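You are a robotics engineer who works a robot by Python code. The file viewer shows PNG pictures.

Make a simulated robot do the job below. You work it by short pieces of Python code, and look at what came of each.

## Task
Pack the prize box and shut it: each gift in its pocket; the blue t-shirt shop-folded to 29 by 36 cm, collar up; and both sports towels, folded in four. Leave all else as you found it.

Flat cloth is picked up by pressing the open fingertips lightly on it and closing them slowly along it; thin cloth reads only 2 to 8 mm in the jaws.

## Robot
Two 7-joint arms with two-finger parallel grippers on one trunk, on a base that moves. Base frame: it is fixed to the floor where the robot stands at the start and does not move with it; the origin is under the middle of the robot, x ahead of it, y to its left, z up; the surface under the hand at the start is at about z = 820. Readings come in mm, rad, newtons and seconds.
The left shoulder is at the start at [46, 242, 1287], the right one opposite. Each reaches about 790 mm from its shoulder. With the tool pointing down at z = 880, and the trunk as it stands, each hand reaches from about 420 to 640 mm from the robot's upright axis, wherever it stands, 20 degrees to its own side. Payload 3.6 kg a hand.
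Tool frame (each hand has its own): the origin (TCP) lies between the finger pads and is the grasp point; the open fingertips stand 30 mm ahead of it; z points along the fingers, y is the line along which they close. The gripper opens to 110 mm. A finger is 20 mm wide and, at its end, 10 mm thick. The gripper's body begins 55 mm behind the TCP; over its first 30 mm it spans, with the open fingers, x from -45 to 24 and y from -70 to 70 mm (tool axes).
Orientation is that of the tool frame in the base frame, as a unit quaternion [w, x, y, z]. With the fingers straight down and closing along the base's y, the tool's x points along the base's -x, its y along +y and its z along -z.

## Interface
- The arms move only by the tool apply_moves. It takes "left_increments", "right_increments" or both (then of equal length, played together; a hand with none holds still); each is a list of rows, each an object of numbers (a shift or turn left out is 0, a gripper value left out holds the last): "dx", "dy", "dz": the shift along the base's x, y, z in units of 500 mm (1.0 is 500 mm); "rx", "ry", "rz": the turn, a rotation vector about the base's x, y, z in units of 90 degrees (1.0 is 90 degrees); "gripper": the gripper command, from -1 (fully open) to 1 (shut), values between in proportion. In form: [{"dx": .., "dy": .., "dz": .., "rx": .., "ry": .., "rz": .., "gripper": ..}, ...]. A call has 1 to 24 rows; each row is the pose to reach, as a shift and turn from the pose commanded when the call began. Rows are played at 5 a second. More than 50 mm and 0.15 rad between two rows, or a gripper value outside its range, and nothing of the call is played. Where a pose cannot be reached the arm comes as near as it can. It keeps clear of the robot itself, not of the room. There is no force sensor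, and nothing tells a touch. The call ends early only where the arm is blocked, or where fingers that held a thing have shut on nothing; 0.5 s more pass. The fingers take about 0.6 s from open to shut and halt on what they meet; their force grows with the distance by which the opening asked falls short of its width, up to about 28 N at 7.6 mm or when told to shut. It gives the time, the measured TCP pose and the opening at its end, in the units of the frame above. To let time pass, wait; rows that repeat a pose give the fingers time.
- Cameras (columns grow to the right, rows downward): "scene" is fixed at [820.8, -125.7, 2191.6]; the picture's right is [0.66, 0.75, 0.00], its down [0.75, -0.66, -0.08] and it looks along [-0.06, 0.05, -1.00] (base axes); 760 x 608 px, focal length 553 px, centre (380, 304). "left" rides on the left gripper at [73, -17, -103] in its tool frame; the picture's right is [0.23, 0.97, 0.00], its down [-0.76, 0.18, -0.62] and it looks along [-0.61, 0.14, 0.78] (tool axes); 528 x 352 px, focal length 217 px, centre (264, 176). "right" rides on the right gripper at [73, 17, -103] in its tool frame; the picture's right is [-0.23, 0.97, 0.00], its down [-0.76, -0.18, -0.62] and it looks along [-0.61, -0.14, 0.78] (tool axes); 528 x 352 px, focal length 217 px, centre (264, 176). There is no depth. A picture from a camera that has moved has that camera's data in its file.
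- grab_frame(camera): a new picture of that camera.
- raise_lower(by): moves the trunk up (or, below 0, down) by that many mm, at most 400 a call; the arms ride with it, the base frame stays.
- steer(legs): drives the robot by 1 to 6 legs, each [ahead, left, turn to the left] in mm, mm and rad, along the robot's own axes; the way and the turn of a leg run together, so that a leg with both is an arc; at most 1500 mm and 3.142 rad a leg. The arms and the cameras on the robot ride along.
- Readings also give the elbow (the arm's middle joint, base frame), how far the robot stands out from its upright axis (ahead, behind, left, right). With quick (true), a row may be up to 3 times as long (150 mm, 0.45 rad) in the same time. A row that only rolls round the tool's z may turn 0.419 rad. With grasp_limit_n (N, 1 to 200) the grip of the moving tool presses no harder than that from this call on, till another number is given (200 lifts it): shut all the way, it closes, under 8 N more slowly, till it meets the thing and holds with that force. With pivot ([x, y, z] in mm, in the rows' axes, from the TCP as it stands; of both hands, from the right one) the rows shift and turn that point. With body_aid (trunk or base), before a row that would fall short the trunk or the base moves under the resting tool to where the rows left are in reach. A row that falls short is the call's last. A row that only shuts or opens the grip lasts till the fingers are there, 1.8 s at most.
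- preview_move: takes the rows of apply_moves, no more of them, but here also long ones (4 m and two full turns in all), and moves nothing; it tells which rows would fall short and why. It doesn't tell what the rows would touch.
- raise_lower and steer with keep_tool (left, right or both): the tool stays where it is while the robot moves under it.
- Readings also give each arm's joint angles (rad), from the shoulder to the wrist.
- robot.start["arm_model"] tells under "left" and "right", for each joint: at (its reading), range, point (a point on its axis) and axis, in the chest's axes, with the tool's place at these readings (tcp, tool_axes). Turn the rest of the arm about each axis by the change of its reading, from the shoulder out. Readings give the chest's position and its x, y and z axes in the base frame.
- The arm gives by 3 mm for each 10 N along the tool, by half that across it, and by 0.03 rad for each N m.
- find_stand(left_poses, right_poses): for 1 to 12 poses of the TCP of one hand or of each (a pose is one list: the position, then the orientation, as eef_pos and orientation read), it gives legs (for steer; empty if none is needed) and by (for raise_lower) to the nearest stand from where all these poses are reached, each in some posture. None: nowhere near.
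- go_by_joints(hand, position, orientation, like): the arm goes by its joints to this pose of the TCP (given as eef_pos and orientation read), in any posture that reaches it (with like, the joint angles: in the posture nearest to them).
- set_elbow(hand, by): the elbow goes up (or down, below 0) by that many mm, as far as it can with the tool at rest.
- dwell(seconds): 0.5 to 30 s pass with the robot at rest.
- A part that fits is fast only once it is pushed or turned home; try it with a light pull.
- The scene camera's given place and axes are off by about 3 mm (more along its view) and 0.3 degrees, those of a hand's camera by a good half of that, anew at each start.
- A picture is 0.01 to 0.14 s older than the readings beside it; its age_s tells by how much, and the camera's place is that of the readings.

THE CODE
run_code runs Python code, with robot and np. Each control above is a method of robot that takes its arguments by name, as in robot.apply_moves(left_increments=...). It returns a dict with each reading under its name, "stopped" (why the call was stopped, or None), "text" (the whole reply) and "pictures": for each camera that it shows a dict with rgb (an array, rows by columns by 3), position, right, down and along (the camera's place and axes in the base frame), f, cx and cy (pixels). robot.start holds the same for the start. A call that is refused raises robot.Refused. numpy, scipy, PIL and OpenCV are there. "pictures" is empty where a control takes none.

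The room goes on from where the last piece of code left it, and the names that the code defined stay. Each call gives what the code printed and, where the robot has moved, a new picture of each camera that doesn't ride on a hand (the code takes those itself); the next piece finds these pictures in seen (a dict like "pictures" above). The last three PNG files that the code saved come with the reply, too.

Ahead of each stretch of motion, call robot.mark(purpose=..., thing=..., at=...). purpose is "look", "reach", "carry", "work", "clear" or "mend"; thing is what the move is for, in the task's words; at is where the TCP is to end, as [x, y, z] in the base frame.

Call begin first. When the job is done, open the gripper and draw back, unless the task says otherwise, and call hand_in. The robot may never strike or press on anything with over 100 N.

Request:
begin()

```text
The code runs in /workdir/runs/start0.
t: 0.0
left_eef_pos: [344.9, -61.4, 1083.5]
left_orientation: [0.002, -0.003, 1.0, -0.001]
left_opening: 109.9
left_joint angles: [1.475, 0.042, -1.456, 1.773, 2.149, -2.114, 2.44]
left_elbow: [355.0, 226.0, 1238.0]
right_eef_pos: [367.2, -416.0, 1033.8]
right_orientation: [0.002, 0.003, 1.0, 0.003]
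right_opening: 109.9
right_joint angles: [0.271, 0.883, 0.047, 2.016, 2.854, 2.875, 2.197]
right_elbow: [113.1, -484.0, 1100.0]
trunk travel left (down, up): [-402.0, 361.0]
robot x, y, heading: [-0.5, -1.5, -0.002]
stands out: [430.0, 270.0, 300.0, 560.0]
chest position: [26.5, -0.3, 1288.2]
chest axes: [[0.9974, 0.0, -0.0722], [0.0, 1.0, 0.0002], [0.0722, -0.0002, 0.9974]]
at 0 s; pictures: scene
```

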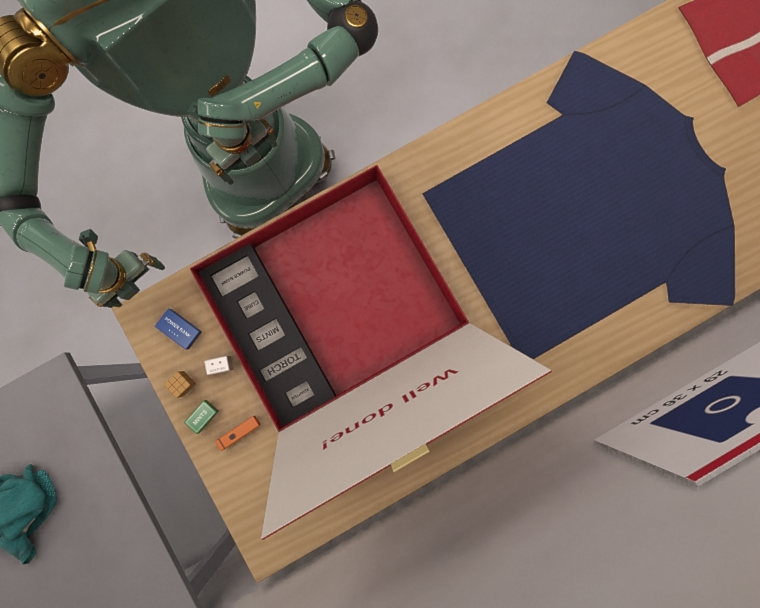

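```python
from PIL import Image
import json
print(robot.start.keys())
print(robot.start['arm_model'])
fr={}
for c in ['scene','left','right']:
    r=robot.grab_frame(camera=c)
    p=r['pictures'][c]; fr[c]=p
    print(c,{k:v for k,v in p.items() if k!='rgb'})
    im=Image.fromarray(p['rgb']); im=im.resize((im.width*2,im.height*2),Image.LANCZOS); im.save(f'{c}.png')
print(r['text'])
```

```text
dict_keys(['stopped', 'text', 't', 'left_eef_pos', 'left_orientation', 'left_opening', 'left_joint angles', 'left_elbow', 'right_eef_pos', 'right_orientation', 'right_opening', 'right_joint angles', 'right_elbow', 'trunk travel left (down, up)', 'robot x, y, heading', 'stands out', 'chest position', 'chest axes', 'pictures', 'arm_model'])
{'left': {'at': [1.47515, 0.04259, -1.45508, 1.77273, 2.14815, -2.11377, 2.44049], 'range': [[-1.15192, 2.96706], [-0.40143, 2.56563], [-2.56563, 2.56563], [0.03491, 2.51327], [-2.86234, 2.86234], [-2.86234, 2.86234], [-3.00197, 3.00197]], 'point': [[19.5, 174.0, 0.2], [19.5, 242.0, 0.2], [112.6, 246.0, -8.7], [331.3, 226.3, -26.2], [346.4, 131.4, -16.5], [317.6, -60.7, 8.5], [321.7, -60.8, -46.3]], 'axis': [[0.0, -1.0, 0.0002], [0.0952, 0.0002, 0.9955], [-0.9946, -0.0426, 0.0951], [-0.0896, -0.1156, -0.9892], [0.1475, 0.9808, -0.128], [-0.5986, 0.6594, 0.455], [-0.076, 0.0016, 0.9971]], 'slides': [False, False, False, False, False, False, False], 'tcp': [332.0, -61.0, -180.9], 'tool_axes': [[-0.9971, -0.0055, -0.0759], [-0.0054, 1.0, -0.002], [0.076, -0.0016, -0.9971]]}, 'right': {'at': [0.27088, 0.88366, 0.048, 2.01498, 2.85431, 2.87438, 2.19685], 'range': [[-1.15192, 2.96706], [-0.40143, 2.56563], [-2.56563, 2.56563], [0.03491, 2.51327], [-2.86234, 2.86234], [-2.86234, 2.86234], [-3.00197, 3.00197]], 'point': [[19.5, -173.4, 0.3], [19.5, -241.4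, 0.3], [35.4, -313.8, -56.9], [100.3, -483.6, -181.5], [189.2, -476.2, -144.3], [343.3, -416.5, -39.3], [347.5, -416.3, -94.1]], 'axis': [[0.0, -1.0, 0.0002], [-0.9634, 0.0, -0.268], [0.17, -0.7732, -0.6109], [-0.2531, -0.6334, 0.7312], [0.7869, 0.3049, 0.5365], [0.7418, 0.5041, -0.4423], [0.077, 0.0042, -0.997]], 'slides': [False, False, False, False, False, False, False], 'tcp': [357.9, -415.7, -228.7], 'tool_axes': [[-0.997, 0.0076, -0.0769], [0.0073, 1.0, 0.0048], [0.077, 0.0042, -0.997]]}}
scene {'position': array([ 820.8, -125.7, 2191.6]), 'right': array([0.664 , 0.7477, 0.    ]), 'down': array([ 0.7454, -0.6619, -0.0797]), 'along': array([-0.0596,  0.0529, -0.9968]), 'f': 553.4, 'cx': 380.0, 'cy': 304.0, 'age_s': 0.101}
left {'position': array([ 272.6,  -78.7, 1187.7]), 'right': array([-0.2318,  0.9728, -0.0013]), 'down': array([0.7577, 0.1814, 0.6269]), 'along': array([ 0.6101,  0.1443, -0.7791]), 'f': 217.0, 'cx': 264.0, 'cy': 176.0, 'age_s': 0.044}
right {'position': array([ 294.7, -399.4, 1136.8]), 'right': array([0.2356, 0.9719, 0.0069]), 'down': array([ 0.7565, -0.1879,  0.6265]), 'along': array([ 0.6101, -0.1424, -0.7794]), 'f': 217.0, 'cx': 264.0, 'cy': 176.0, 'age_s': 0.035}
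taken
at 0 s; pictures: scene.png, left.png, right.png
```

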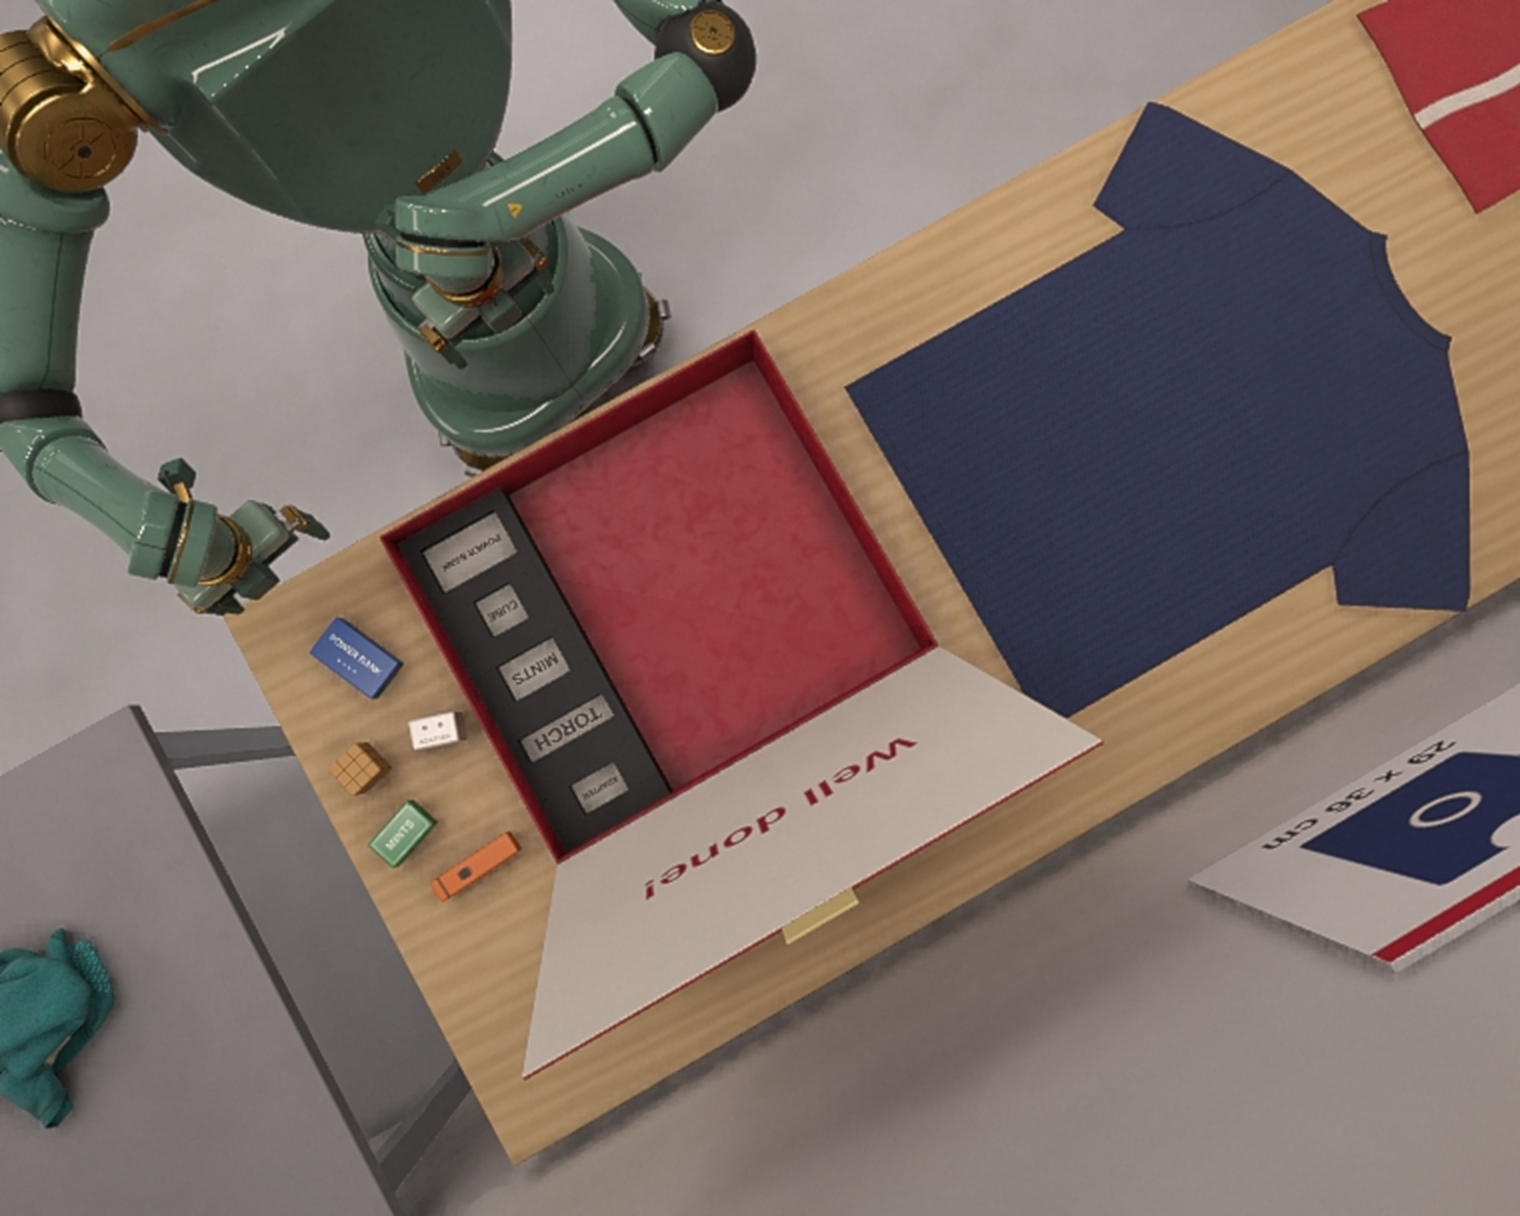

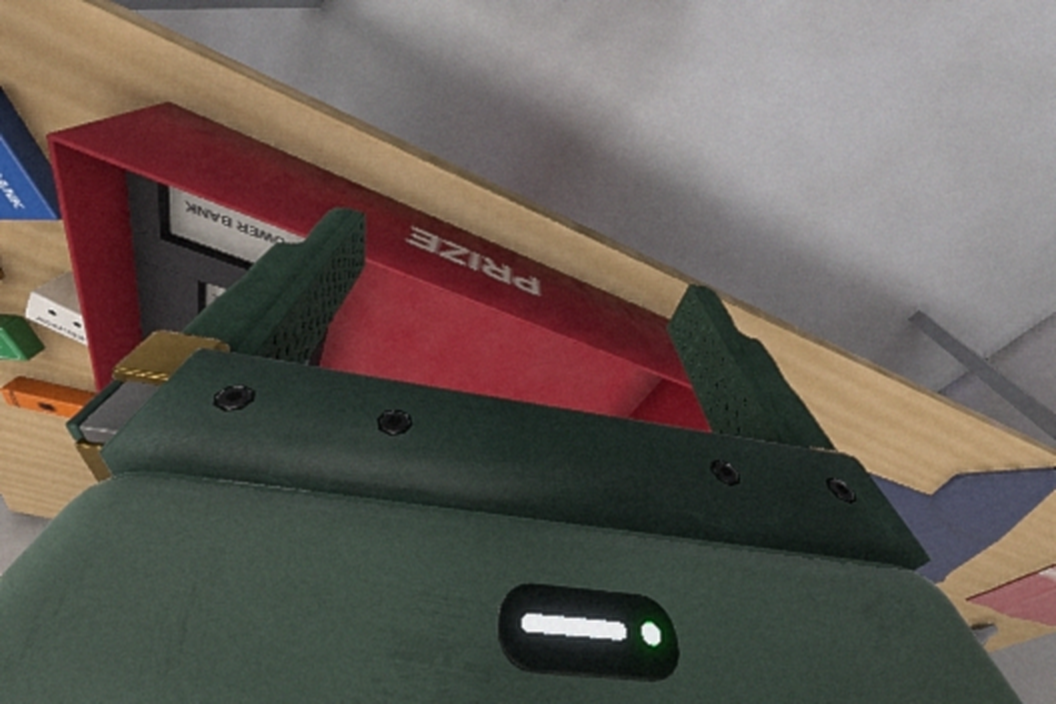

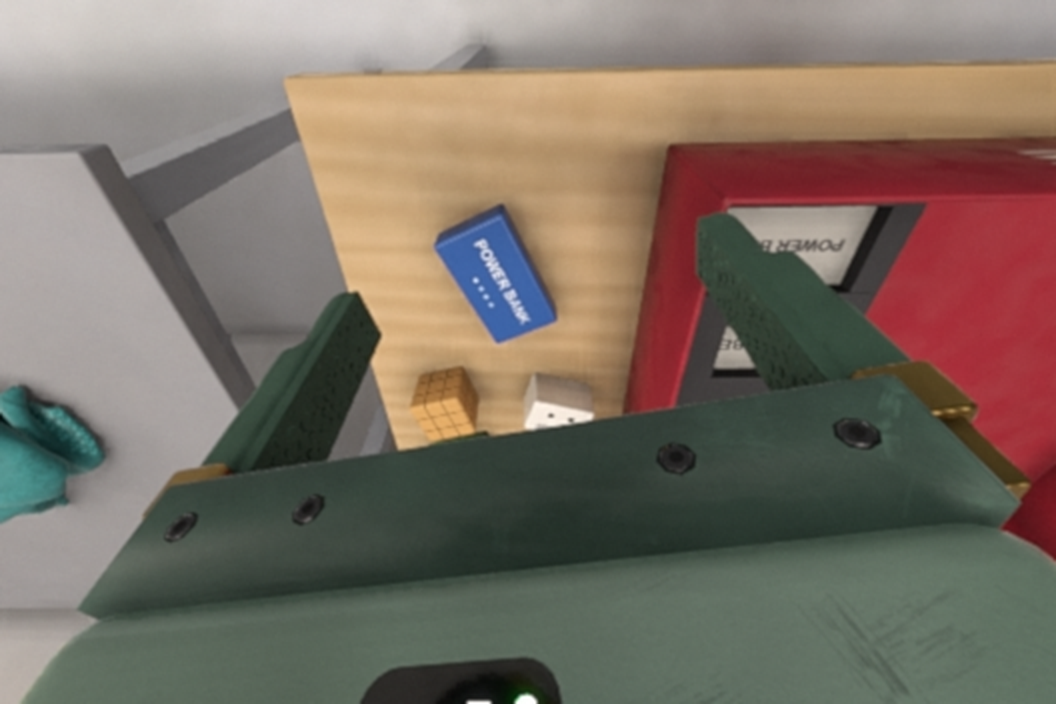

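```python
import cv2
from scipy.spatial.transform import Rotation as R
def ray(p,u,v):
    d=np.array(p['along'])+np.array(p['right'])*(u-p['cx'])/p['f']+np.array(p['down'])*(v-p['cy'])/p['f']
    return d
def bp(p,u,v,z):
    d=ray(p,u,v); o=np.array(p['position']); return o+d*(z-o[2])/d[2]
def proj(p,P):
    d=np.asarray(P,float)-np.array(p['position'])
    w=d@np.array(p['along'])
    return np.stack([p['cx']+p['f']*(d@np.array(p['right']))/w,p['cy']+p['f']*(d@np.array(p['down']))/w],-1)
def tri(obs):
    A=np.zeros((3,3));b=np.zeros(3)
    for p,u,v in obs:
        d=ray(p,u,v);d/=np.linalg.norm(d);M=np.eye(3)-np.outer(d,d);A+=M;b+=M@np.array(p['position'])
    X=np.linalg.solve(A,b)
    return X,[np.round(proj(p,X)-[u,v],1) for p,u,v in obs]
def crop(p,u0,v0,u1,v1,s,name):
    im=Image.fromarray(p['rgb']).crop((u0,v0,u1,v1)).resize(((u1-u0)*s,(v1-v0)*s),Image.BICUBIC); im.save(name)
S=fr['scene']
np.set_printoptions(precision=1,suppress=True)
for n,(u,v) in dict(tc0=(222,612),tc1=(515,1163),tn=(1335,0),tf=(1520,580),hem_n=(846,387),sl1=(1096,205),sl2=(1150,102),pit=(1124,232),sh=(1288,168),col1=(1386,236),col2=(1451,338),sh2=(1469,452),sl3=(1467,610),sl4=(1338,603),pit2=(1333,567),tw1=(1358,15),tw2=(1478,212)).items():
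    print(n,bp(S,u/2,v/2,820))
L=fr['left'];Rr=fr['right']
print('table corner',tri([(S,222/2,612/2),(Rr,285/2,77/2)]))
print('box top corner near right',tri([(S,381/2,538/2),(L,49/2,135/2)]))
print('box bot corner',tri([(Rr,668/2,145/2),(L,167/2,102/2)]))
crop(S,140,240,340,460,6,'a.png')
crop(S,560,320,760,500,5,'b.png')
```

```text
tc0 [ 298.5 -556.2  820. ]
tc1 [1042.  -713.8  820. ]
tn [ 642.2 1032.8  820. ]
tf [1341.3  678.2  820. ]
hem_n [601.5 214.3 820. ]
sl1 [637.4 612.5 820. ]
sl2 [583.1 758.3 820. ]
pit [687.2 615.  820. ]
sh [765.1 830.4 820. ]
col1 [913.3 861.6 820. ]
col2 [1063.7  830.2  820. ]
sh2 [1183.6  744.3  820. ]
sl3 [1324.2  602.5  820. ]
sl4 [1211.4  488.7  820. ]
pit2 [1174.9  515.4  820. ]
tw1 [ 676.7 1040.9  820. ]
tw2 [968.8 971.8 820. ]
table corner (array([ 294. , -559.4,  806.5]), [array([ 0.5, -0.1]), array([-1. , -0.1])])
box top corner near right (array([ 392.5, -332. ,  917.8]), [array([0.5, 0. ]), array([-1.3, -0.7])])
box bot corner (array([ 389.2, -323.8,  824.8]), [array([0. , 0.1]), array([-0. , -0.1])])
at 0 s; pictures: a.png, b.png
```

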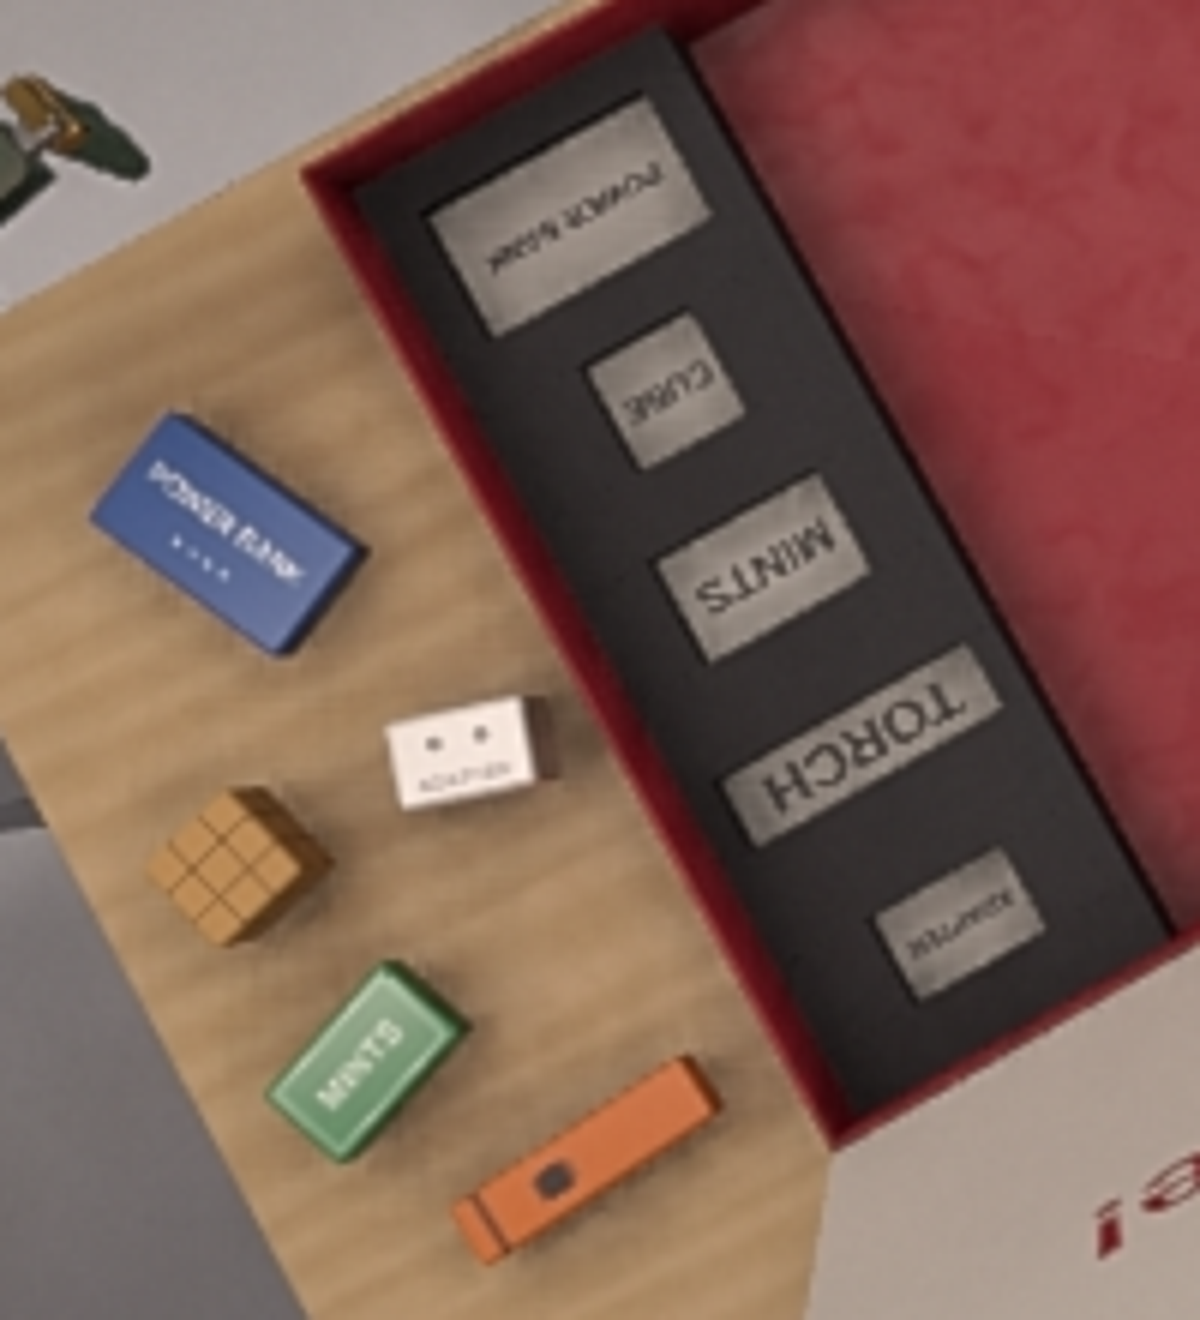

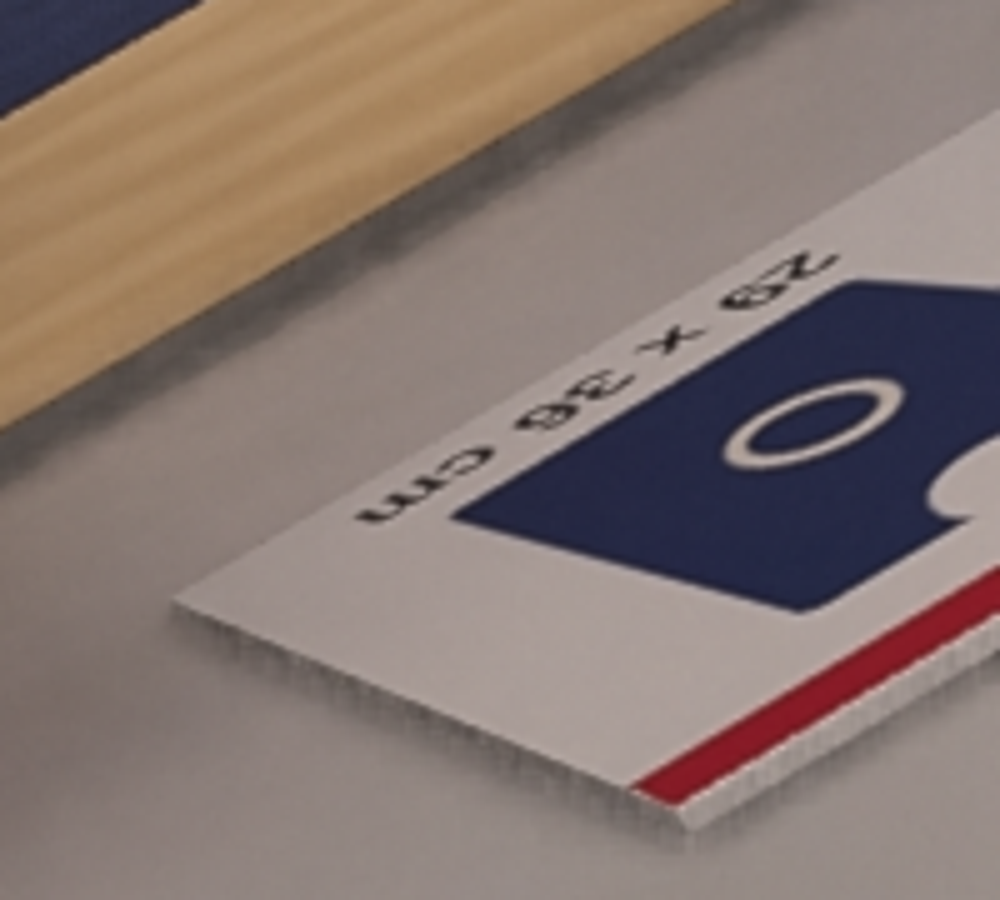

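```python
TH=np.radians(-12.2)
EX=np.array([np.cos(TH),np.sin(TH),0]);EY=np.array([-np.sin(TH),np.cos(TH),0]);EZ=np.array([0,0,1.])
RT=np.stack([EX,EY,EZ],1)
def W(a): return RT@np.asarray(a,float)   # table->base
def T(a): return RT.T@np.asarray(a,float)
def ortho(p,x0,x1,y0,y1,z,s,name=None,grid=50):
    # picture: up = +X, left = +Y (as robot sees)
    xs=np.arange(x1,x0,-1/s);ys=np.arange(y1,y0,-1/s)
    Y,X=np.meshgrid(ys,xs)
    P=X[...,None]*EX+Y[...,None]*EY+z*EZ
    uv=proj(p,P).astype(np.float32)
    w=(P-np.array(p['position']))@np.array(p['along'])
    uv[w<=1]=-100
    im=cv2.remap(p['rgb'],uv[...,0]-0.5,uv[...,1]-0.5,cv2.INTER_CUBIC)
    raw=im.copy()
    if grid:
        ov=im.copy()
        for x in range(int(np.ceil(x0/grid)*grid),int(x1),grid):
            r=int(round((x1-x)*s));cv2.line(ov,(0,r),(im.shape[1],r),(255,255,0),1)
        for y in range(int(np.ceil(y0/grid)*grid),int(y1),grid):
            c=int(round((y1-y)*s));cv2.line(ov,(c,0),(c,im.shape[0]),(255,255,0),1)
        im=cv2.addWeighted(ov,0.25,im,0.75,0)
        for x in range(int(np.ceil(x0/grid)*grid),int(x1),grid):
            r=int(round((x1-x)*s));cv2.putText(im,str(x),(2,r-2),0,0.4,(0,255,255),1)
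        for y in range(int(np.ceil(y0/grid)*grid),int(y1),grid):
            c=int(round((y1-y)*s));cv2.putText(im,str(y),(c+2,12),0,0.35,(0,255,255),1)
    if name: Image.fromarray(im).save(name)
    return raw
ortho(S,300,1400,-600,1300,820,0.9,'a.png')
for n,(u,v) in dict(tc0=(222,612),tc1=(515,1163),tn=(1335,0),tf=(1520,580),hem_n=(846,387),hem_f=(1030,718),sl1=(1096,205),sl2=(1150,102),pit=(1124,232),sh=(1288,168),col1=(1386,236),col2=(1451,338),sh2=(1469,452),sl3=(1467,610),sl4=(1338,603),pit2=(1333,567),tw1=(1358,15),tw2=(1478,212)).items():
    print(n,T(bp(S,u/2,v/2,820)))
for n,(u,v) in dict(b0=(381,538),b1=(754,330),b2=(939,646),b3=(556,863)).items():
    print(n,T(bp(S,u/2,v/2,918)))
ortho(L,300,1400,-600,2200,820,0.6,'b.png',100)
crop(L,400,180,528,352,8,'c.png')
```

```text
tc0 [ 409.3 -480.5  820. ]
tc1 [1169.3 -477.5  820. ]
tn [ 409.4 1145.2  820. ]
tf [1167.7  946.4  820. ]
hem_n [542.6 336.6 820. ]
hem_f [1015.4  327.7  820. ]
sl1 [493.5 733.4 820. ]
sl2 [409.7 864.4 820. ]
pit [541.7 746.3 820. ]
sh [572.4 973.3 820. ]
col1 [ 710.6 1035.2  820. ]
col2 [ 864.3 1036.3  820. ]
sh2 [999.6 977.6 820. ]
sl3 [1167.   868.8  820. ]
sl4 [1080.8  733.7  820. ]
pit2 [1039.4  752.   820. ]
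tw1 [ 441.5 1160.4  820. ]
tw2 [ 741.5 1154.6  820. ]
b0 [ 453.2 -242.5  918. ]
b1 [450.4 255.7 918. ]
b2 [879.5 258.5 918. ]
b3 [ 879.2 -243.2  918. ]
at 0 s; pictures: a.png, b.png, c.png
```

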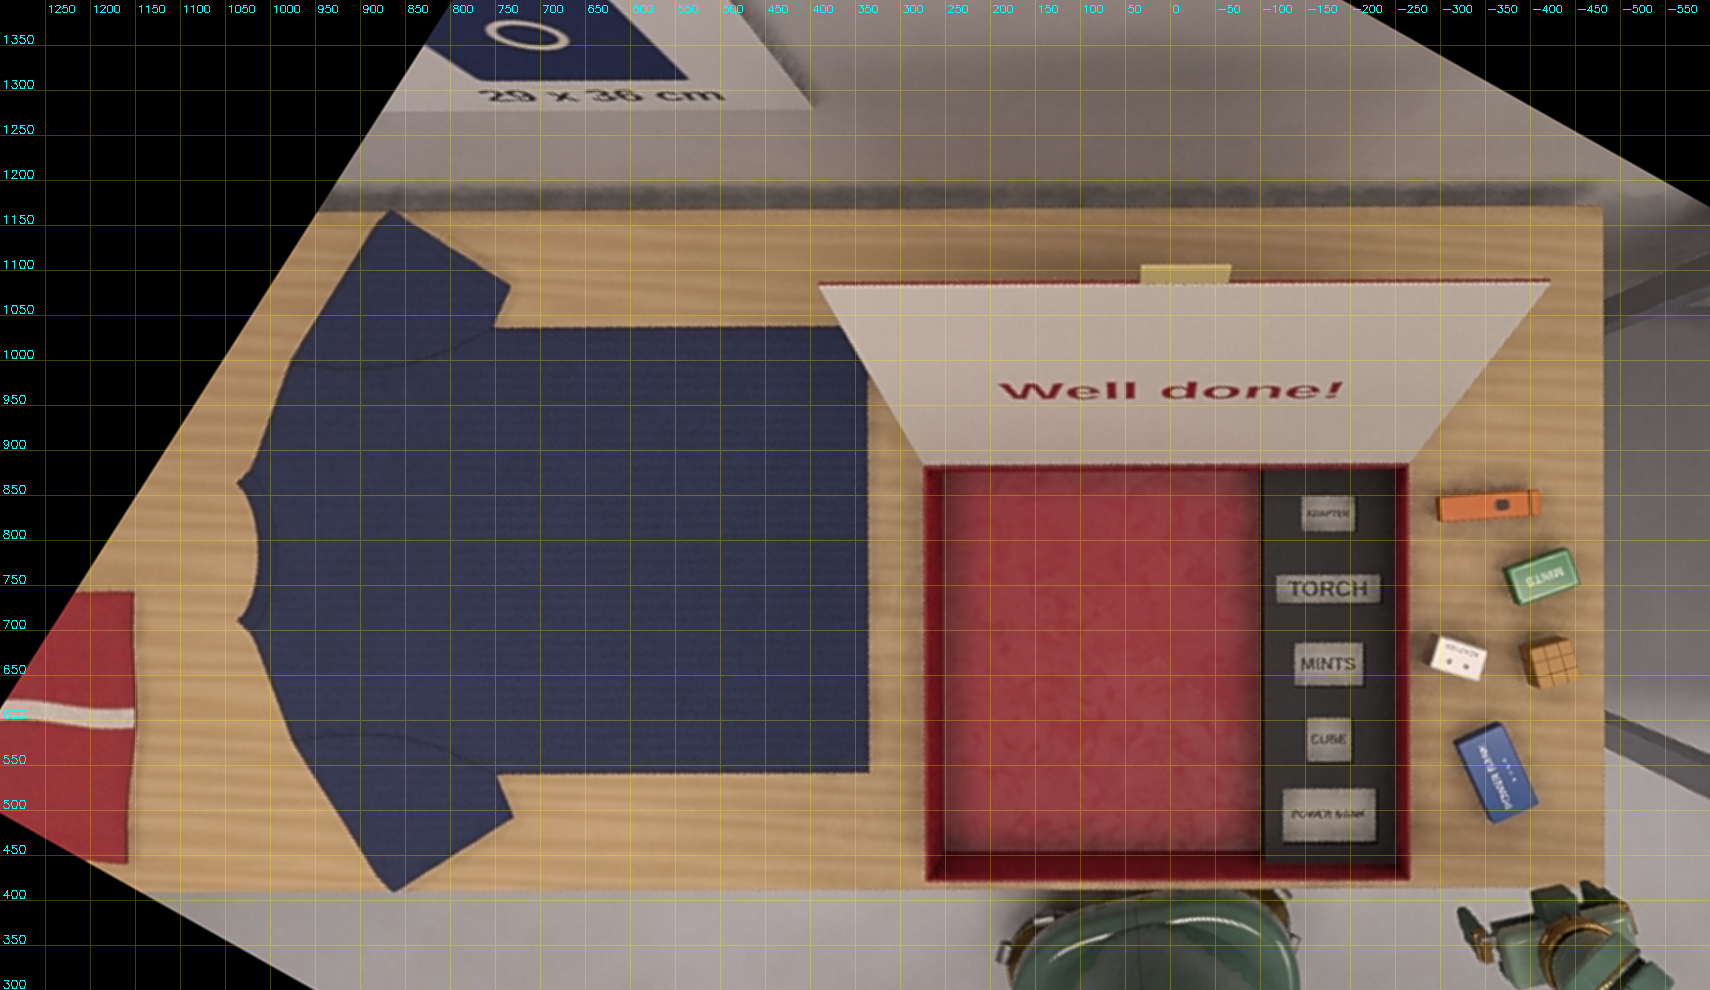

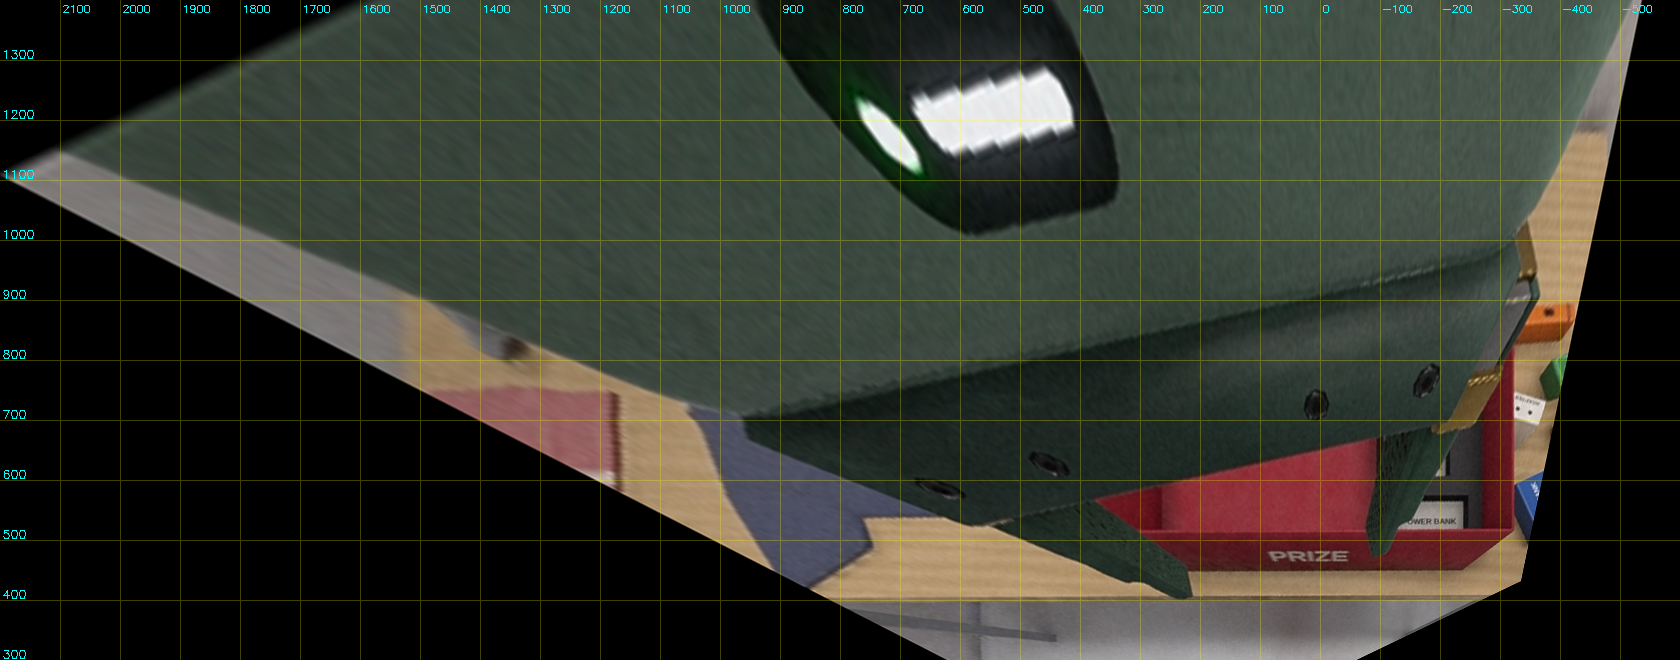

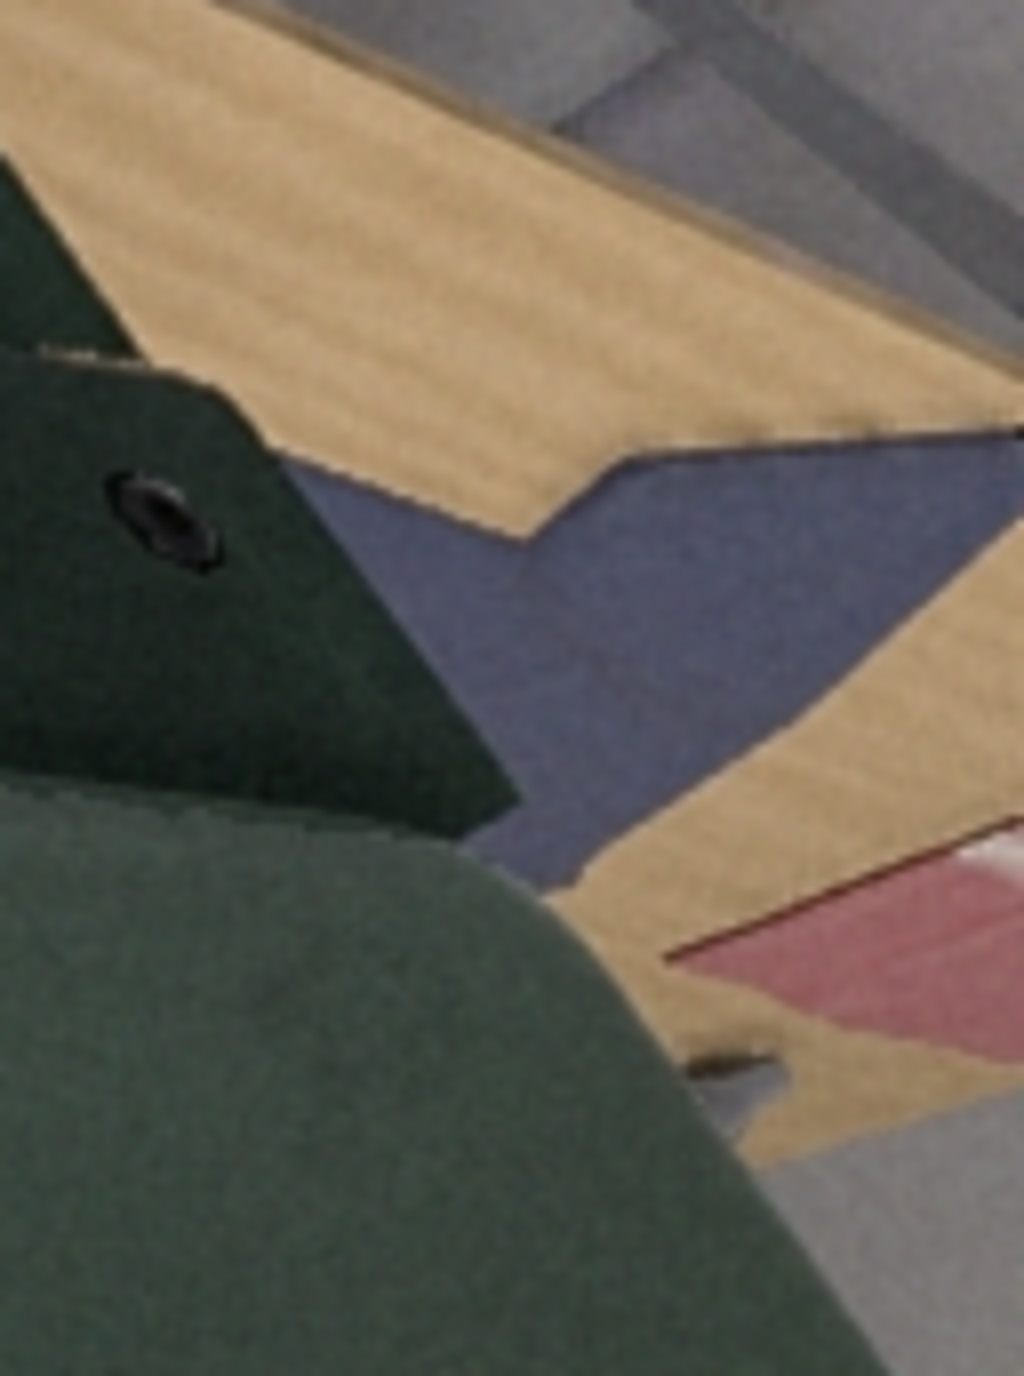

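```python
R0=np.array([[-1,0,0],[0,1,0],[0,0,-1.]])
def ori(yaw=0,pitch=0,roll=0):
    # table frame; yaw about z (deg), then lean: pitch>0 fingers point to +X', roll>0 fingers point to +Y'
    M=R.from_euler('x',roll,degrees=True).as_matrix()@R.from_euler('y',-pitch,degrees=True).as_matrix()@R.from_euler('z',yaw,degrees=True).as_matrix()@R0
    return RT@M
def quat(M):
    q=R.from_matrix(M).as_quat(); return [q[3],q[0],q[1],q[2]]
def mat(q): return R.from_quat([q[1],q[2],q[3],q[0]]).as_matrix()
def pose(p,M): return [float(x) for x in list(W(p))+quat(M)]
for nm,kw in dict(
  torch=dict(right_poses=[pose([840,-355,860],ori(90))]),
  torch2=dict(right_poses=[pose([840,-355,860],ori(-90))]),
  adap=dict(right_poses=[pose([830,-175,880],ori(0))]),
  far=dict(left_poses=[pose([1020,900,850],ori(0))],right_poses=[pose([1020,400,850],ori(0))]),
  far30=dict(left_poses=[pose([1020,900,850],ori(0,30))],right_poses=[pose([1020,400,850],ori(0,30))]),
  far45=dict(left_poses=[pose([1120,900,850],ori(0,45))],right_poses=[pose([1020,400,850],ori(0,45))]),
  ).items():
    try:
        r=robot.find_stand(**kw); print(nm,r['text'])
    except Exception as e: print(nm,e)
crop(Rr,180,60,480,240,5,'a.png')
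crop(L,0,30,200,230,6,'b.png')
```

```text
torch legs: [[225.0, -225.0, 0.0]]
by: -100.0
torch2 legs: [[225.0, -225.0, 0.0]]
by: -100.0
adap legs: [[225.0, 75.0, 0.0]]
by: -200.0
far legs: None
by: None
far30 legs: [[450.0, 525.0, 0.0], [0.0, 0.0, -0.262]]
by: -100.0
far45 legs: None
by: None
at 0 s; pictures: scene, a.png, b.png
```

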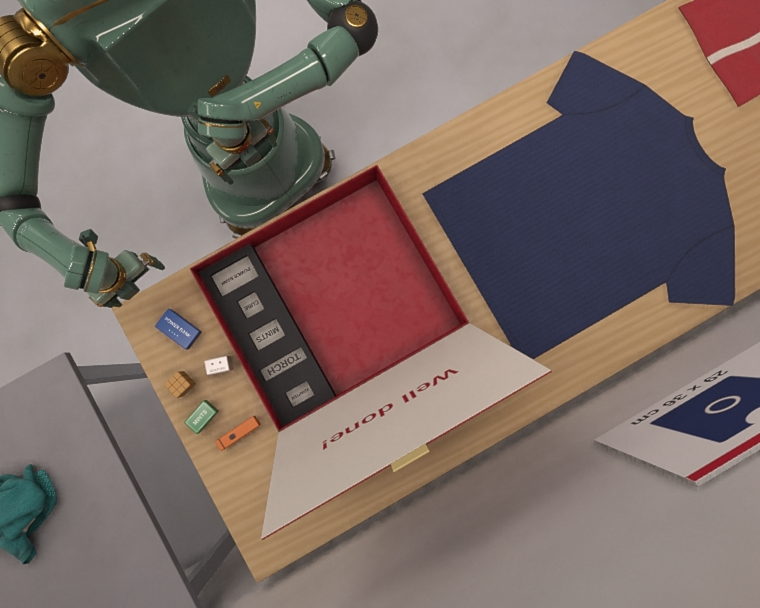

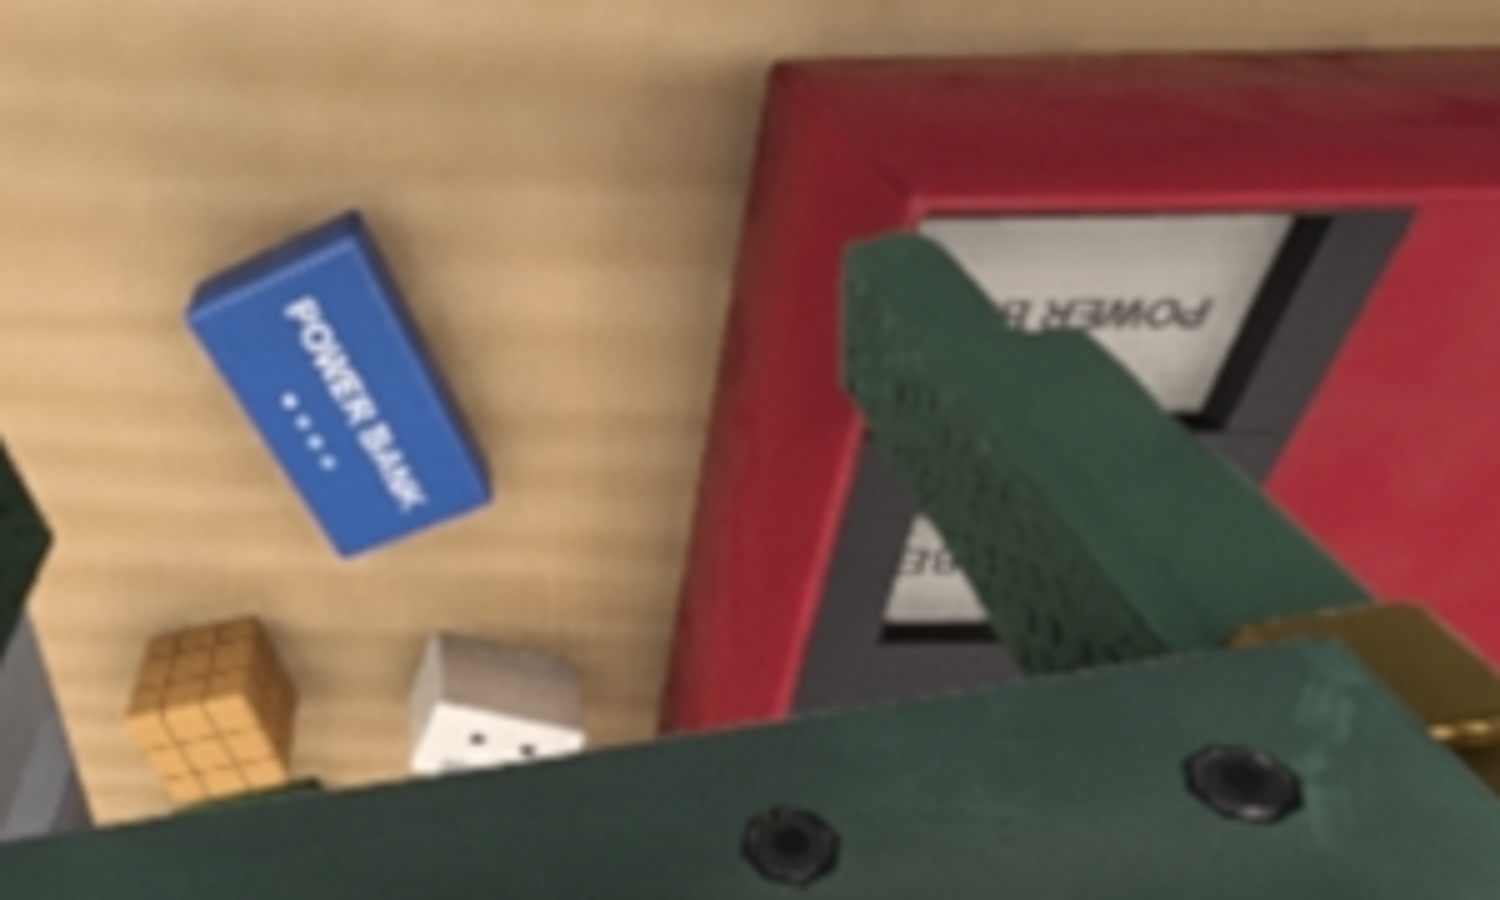

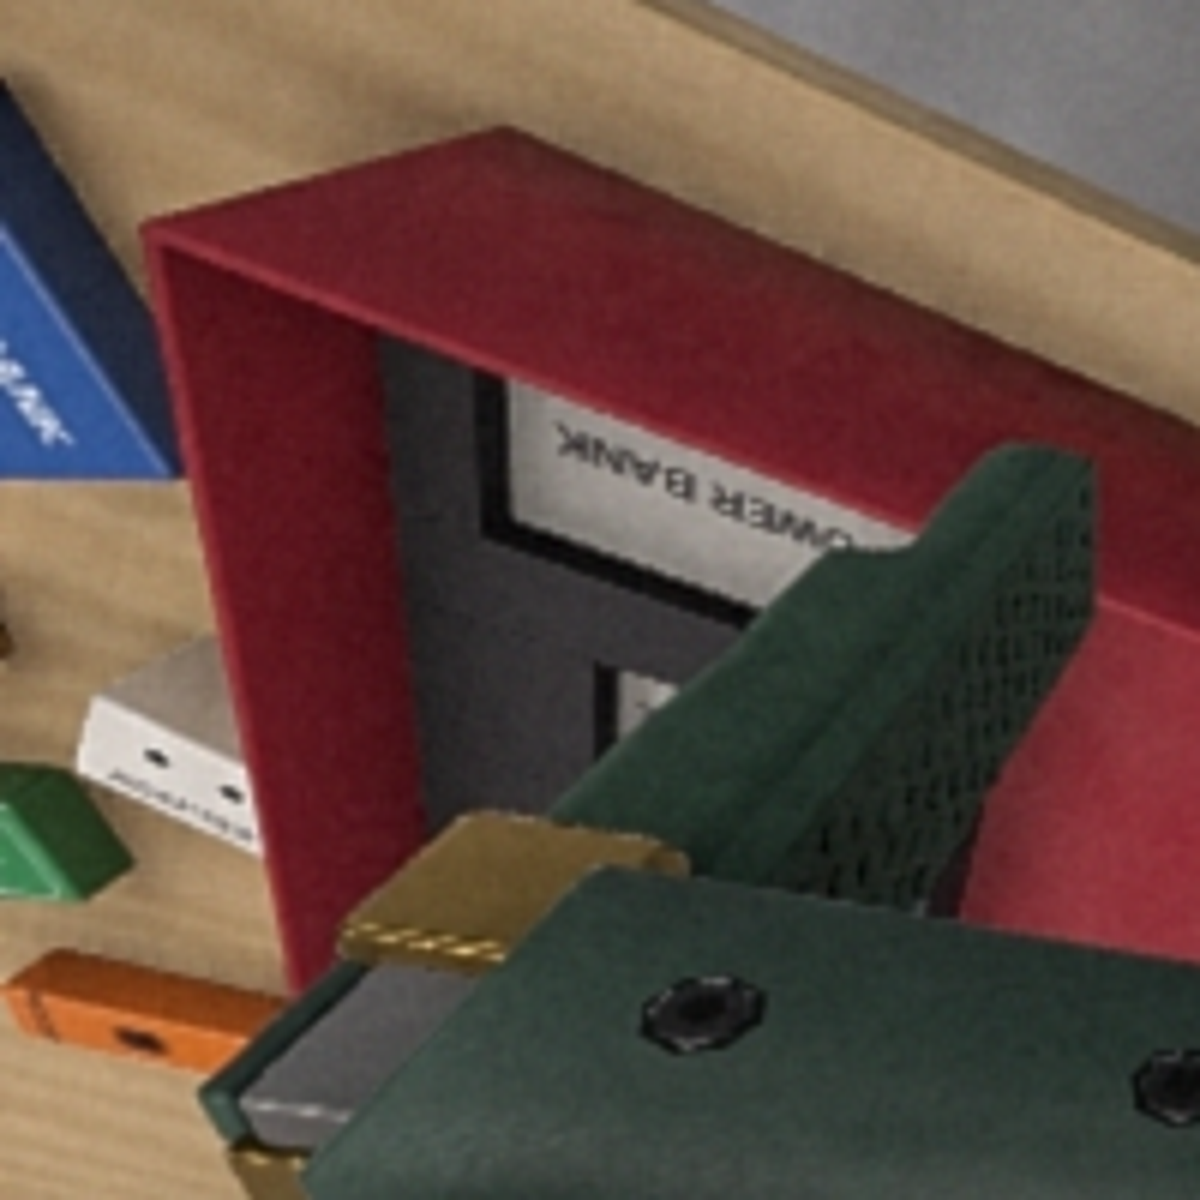

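```python
from scipy.optimize import least_squares
AM=robot.start['arm_model']
def rotm(a,t):
    K=np.array([[0,-a[2],a[1]],[a[2],0,-a[0]],[-a[1],a[0],0]]);return np.eye(3)+np.sin(t)*K+(1-np.cos(t))*K@K
MD={}
for h in AM:
    m=AM[h]; ax=np.array(m['axis']);ax/=np.linalg.norm(ax,axis=1)[:,None]
    MD[h]=dict(at=np.array(m['at']),rg=np.array(m['range']),pt=np.array(m['point']),ax=ax,tcp=np.array(m['tcp']),M=R.from_matrix(np.array(m['tool_axes']).T).as_matrix())
def fk(h,q,full=False):
    m=MD[h];Rm=np.eye(3);t=np.zeros(3);pts=[];axs=[]
    for i in range(7):
        pts.append(Rm@m['pt'][i]+t);axs.append(Rm@m['ax'][i])
        Ri=rotm(m['ax'][i],q[i]-m['at'][i]);ti=m['pt'][i]-Ri@m['pt'][i]
        t=Rm@ti+t;Rm=Rm@Ri
    p=Rm@m['tcp']+t;M=Rm@m['M']
    return (p,M,np.array(pts),np.array(axs)) if full else (p,M)
def ik(h,p,M,q0,it=60,marg=0.03):
    q=np.array(q0,float);lo=MD[h]['rg'][:,0]+marg;hi=MD[h]['rg'][:,1]-marg
    q=np.clip(q,lo,hi)
    for k in range(it):
        pp,MM,pts,axs=fk(h,q,True)
        e=np.r_[(p-pp)/300,R.from_matrix(M@MM.T).as_rotvec()]
        if np.linalg.norm(e)<1e-3:break
        J=np.vstack([np.cross(axs,pp-pts).T/300,axs.T])
        free=np.ones(7,bool)
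        for _ in range(3):
            Jf=J*free
            dq=Jf.T@np.linalg.solve(Jf@Jf.T+0.003*np.eye(6),e)
            bad=((q<=lo+1e-6)&(dq<0))|((q>=hi-1e-6)&(dq>0))
            if not bad.any():break
            free&=~bad
        n=np.abs(dq).max()
        if n>0.4:dq*=0.4/n
        q=np.clip(q+dq,lo,hi)
    return q,np.linalg.norm(e[:3])*300,np.linalg.norm(e[3:])
st=robot.start
C=np.array(st['chest axes']).T;c0=np.array(st['chest position'])
for h in MD:
    p,M=fk(h,st[h+'_joint angles']);print(c0+C@p,st[h+'_eef_pos'])
    p,M,pts,axs=fk(h,np.zeros(7),True);print(np.c_[pts,axs*100],p,M)
r=robot.preview_move(right_increments=[dict(dx=0.8,dy=0,dz=-0.3)]);print(r['text'])
r=robot.preview_move(right_increments=[dict(dx=0.3,dy=0,dz=-0.3)]);print(r)
r=robot.preview_move(right_increments=[dict(dx=0.6,dy=0.1,dz=-0.3)]);print(r['text'])
r=robot.preview_move(right_increments=[dict(dx=0.7,dy=0.2,dz=-0.3)]);print(r['text'])
r=robot.preview_move(right_increments=[dict(dx=0.8,dy=0.3,dz=-0.3)]);print(r['text'])
r=robot.preview_move(right_increments=[dict(dx=0.9,dy=0.3,dz=-0.3)]);print(r['text'])
r=robot.preview_move(right_increments=[dict(dx=1.1,dy=0.3,dz=-0.3)]);print(r['text'])
```

```text
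[ 344.1  -61.3 1083.5] [344.9, -61.4, 1083.5]
[[  19.5  174.     0.2    0.  -100.     0. ]
 [  19.5  242.     0.2  100.     0.     0. ]
 [  19.5  242.   -93.4   -0.     0.   100. ]
 [  48.8  242.  -311.7    0.  -100.     0. ]
 [  19.8  241.9 -403.8   -0.     0.   100. ]
 [  19.8  242.  -599.7   -0.   -86.6   50. ]
 [  19.9  242.  -654.6   -0.     0.   100. ]] [  20.   242.  -789.6] [[-1. -0.  0.]
 [-0.  1. -0.]
 [-0. -0. -1.]]
[ 366.9 -415.4 1034. ] [367.2, -416.0, 1033.8]
[[  19.5 -173.4    0.3    0.  -100.     0. ]
 [  19.5 -241.4    0.3 -100.     0.    -0. ]
 [  19.5 -241.4  -93.3    0.    -0.  -100. ]
 [  48.8 -241.5 -311.8    0.  -100.     0. ]
 [  19.7 -241.5 -403.9    0.1   -0.  -100. ]
 [  19.9 -241.6 -599.7    0.   -86.6  -50. ]
 [  19.9 -241.6 -654.7    0.    -0.  -100. ]] [  19.9 -241.6 -789.7] [[-1. -0.  0.]
 [-0.  1. -0.]
 [-0. -0. -1.]]
right hand would fall short: row 1 (row 1: the arm is stretched; short by 174.0 mm and 0.0 rad; no clear posture reaches the last pose from here; it does with the base 100.0 mm ahead and 0.0 to the left and the trunk moved by -300.0; with body_aid the robot looks for a place from which the rows are in reach)
{'stopped': None, 'text': 'every row is in reach', 'every row is in reach': '', 'pictures': {}}
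right hand would fall short: row 1 (row 1: the arm is stretched; short by 70.0 mm and 0.0 rad; the last pose is in reach with the trunk moved by -250.0 mm; with body_aid the robot looks for a place from which the rows are in reach)
right hand would fall short: row 1 (row 1: the arm is stretched; short by 114.0 mm and 0.0 rad; the last pose is in reach with the trunk moved by -250.0 mm; with body_aid the robot looks for a place from which the rows are in reach)
right hand would fall short: row 1 (row 1: the arm is stretched; short by 163.0 mm and 0.0 rad; the last pose is in reach with the trunk moved by -400.0 mm; with body_aid the robot looks for a place from which the rows are in reach)
right hand would fall short: row 1 (row 1: the arm is stretched; short by 212.0 mm and 0.0 rad; no clear posture reaches the last pose from here; it does with the base 200.0 mm ahead and 0.0 to the left and the trunk moved by -150.0; with body_aid the robot looks for a place from which the rows are in reach)
right hand would fall short: row 1 (row 1: the arm is stretched; short by 312.0 mm and 0.0 rad; no clear posture reaches the last pose from here; it does with the base 300.0 mm ahead and 0.0 to the left and the trunk moved by -150.0; with body_aid the robot looks for a place from which the rows are in reach)
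at 0 s; pictures: scene
```

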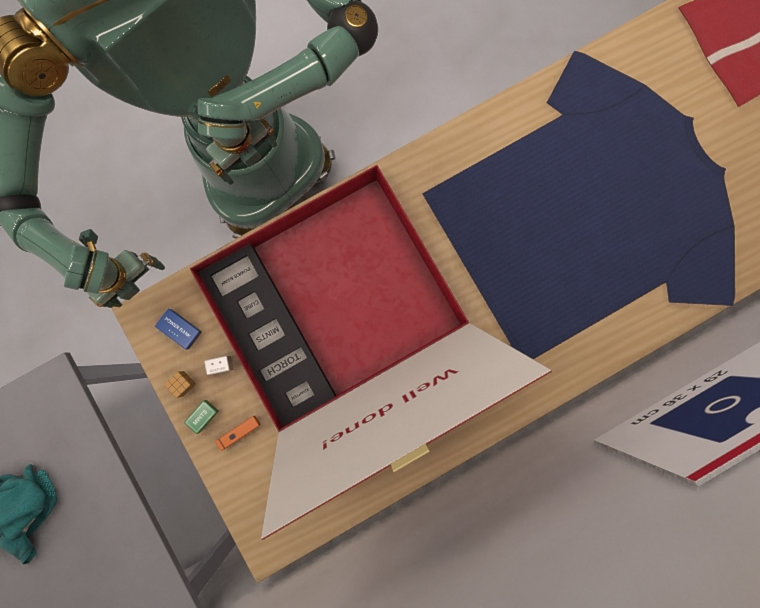

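```python
print('leg foot L cam',T(bp(L,918/2,315/2,0)),T(bp(L,1056/2,430/2,500)),T(bp(L,1056/2,430/2,400)))
print('leg foot R cam',T(bp(Rr,478/2,48/2,0)))
print('L top-left foot',T(bp(L,322/2,5/2,0)))
print('cart corner',tri([(S,135/2,706/2),(Rr,106/2,146/2)]))
print('cart leg foot',T(bp(S,290/2,740/2,0)))
for z in (50,150,300): print('base front',z,bp(S,560/2,440/2,z),bp(S,660/2,310/2,z),bp(S,470/2,465/2,z))
for z in (900,1000,1100,1200): print('chest front',z,bp(S,420/2,232/2,z),bp(S,470/2,200/2,z),bp(S,340/2,232/2,z))
crop(S,0,0,400,300,4,'a.png')
im=np.clip((L['rgb']/255.)**0.7*255,0,255).astype(np.uint8);Image.fromarray(im).resize((1584,1056),Image.BICUBIC).save('b.png')
```

```text
leg foot L cam [ 450.6 1478.8    0. ] [ 454.3 1450.6  500. ] [ 479.2 1664.3  400. ]
leg foot R cam [ 445.  -429.5    0. ]
L top-left foot [ 477.5 -416.4    0. ]
cart corner (array([ 302.2, -727.7,  780. ]), [array([-0.2, -0. ]), array([0.3, 0.1])])
cart leg foot [ 449.1 -797.     0. ]
base front 50 [184.2 -86.   50. ] [117.5 233.4  50. ] [ 104.7 -250.5   50. ]
base front 150 [213.9 -87.8 150. ] [150.4 216.7 150. ] [ 138.1 -244.7  150. ]
base front 300 [258.5 -90.6 300. ] [199.6 191.5 300. ] [ 188.3 -235.9  300. ]
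chest front 900 [132.5 -61.7 900. ] [142.1   9.1 900. ] [  68.5 -133.7  900. ]
chest front 1000 [ 185.8  -66.6 1000. ] [ 194.6   -1.3 1000. ] [ 126.8 -133.  1000. ]
chest front 1100 [ 239.   -71.6 1100. ] [ 247.2  -11.8 1100. ] [ 185.  -132.4 1100. ]
chest front 1200 [ 292.3  -76.5 1200. ] [ 299.7  -22.2 1200. ] [ 243.3 -131.8 1200. ]
at 0 s; pictures: a.png, b.png
```

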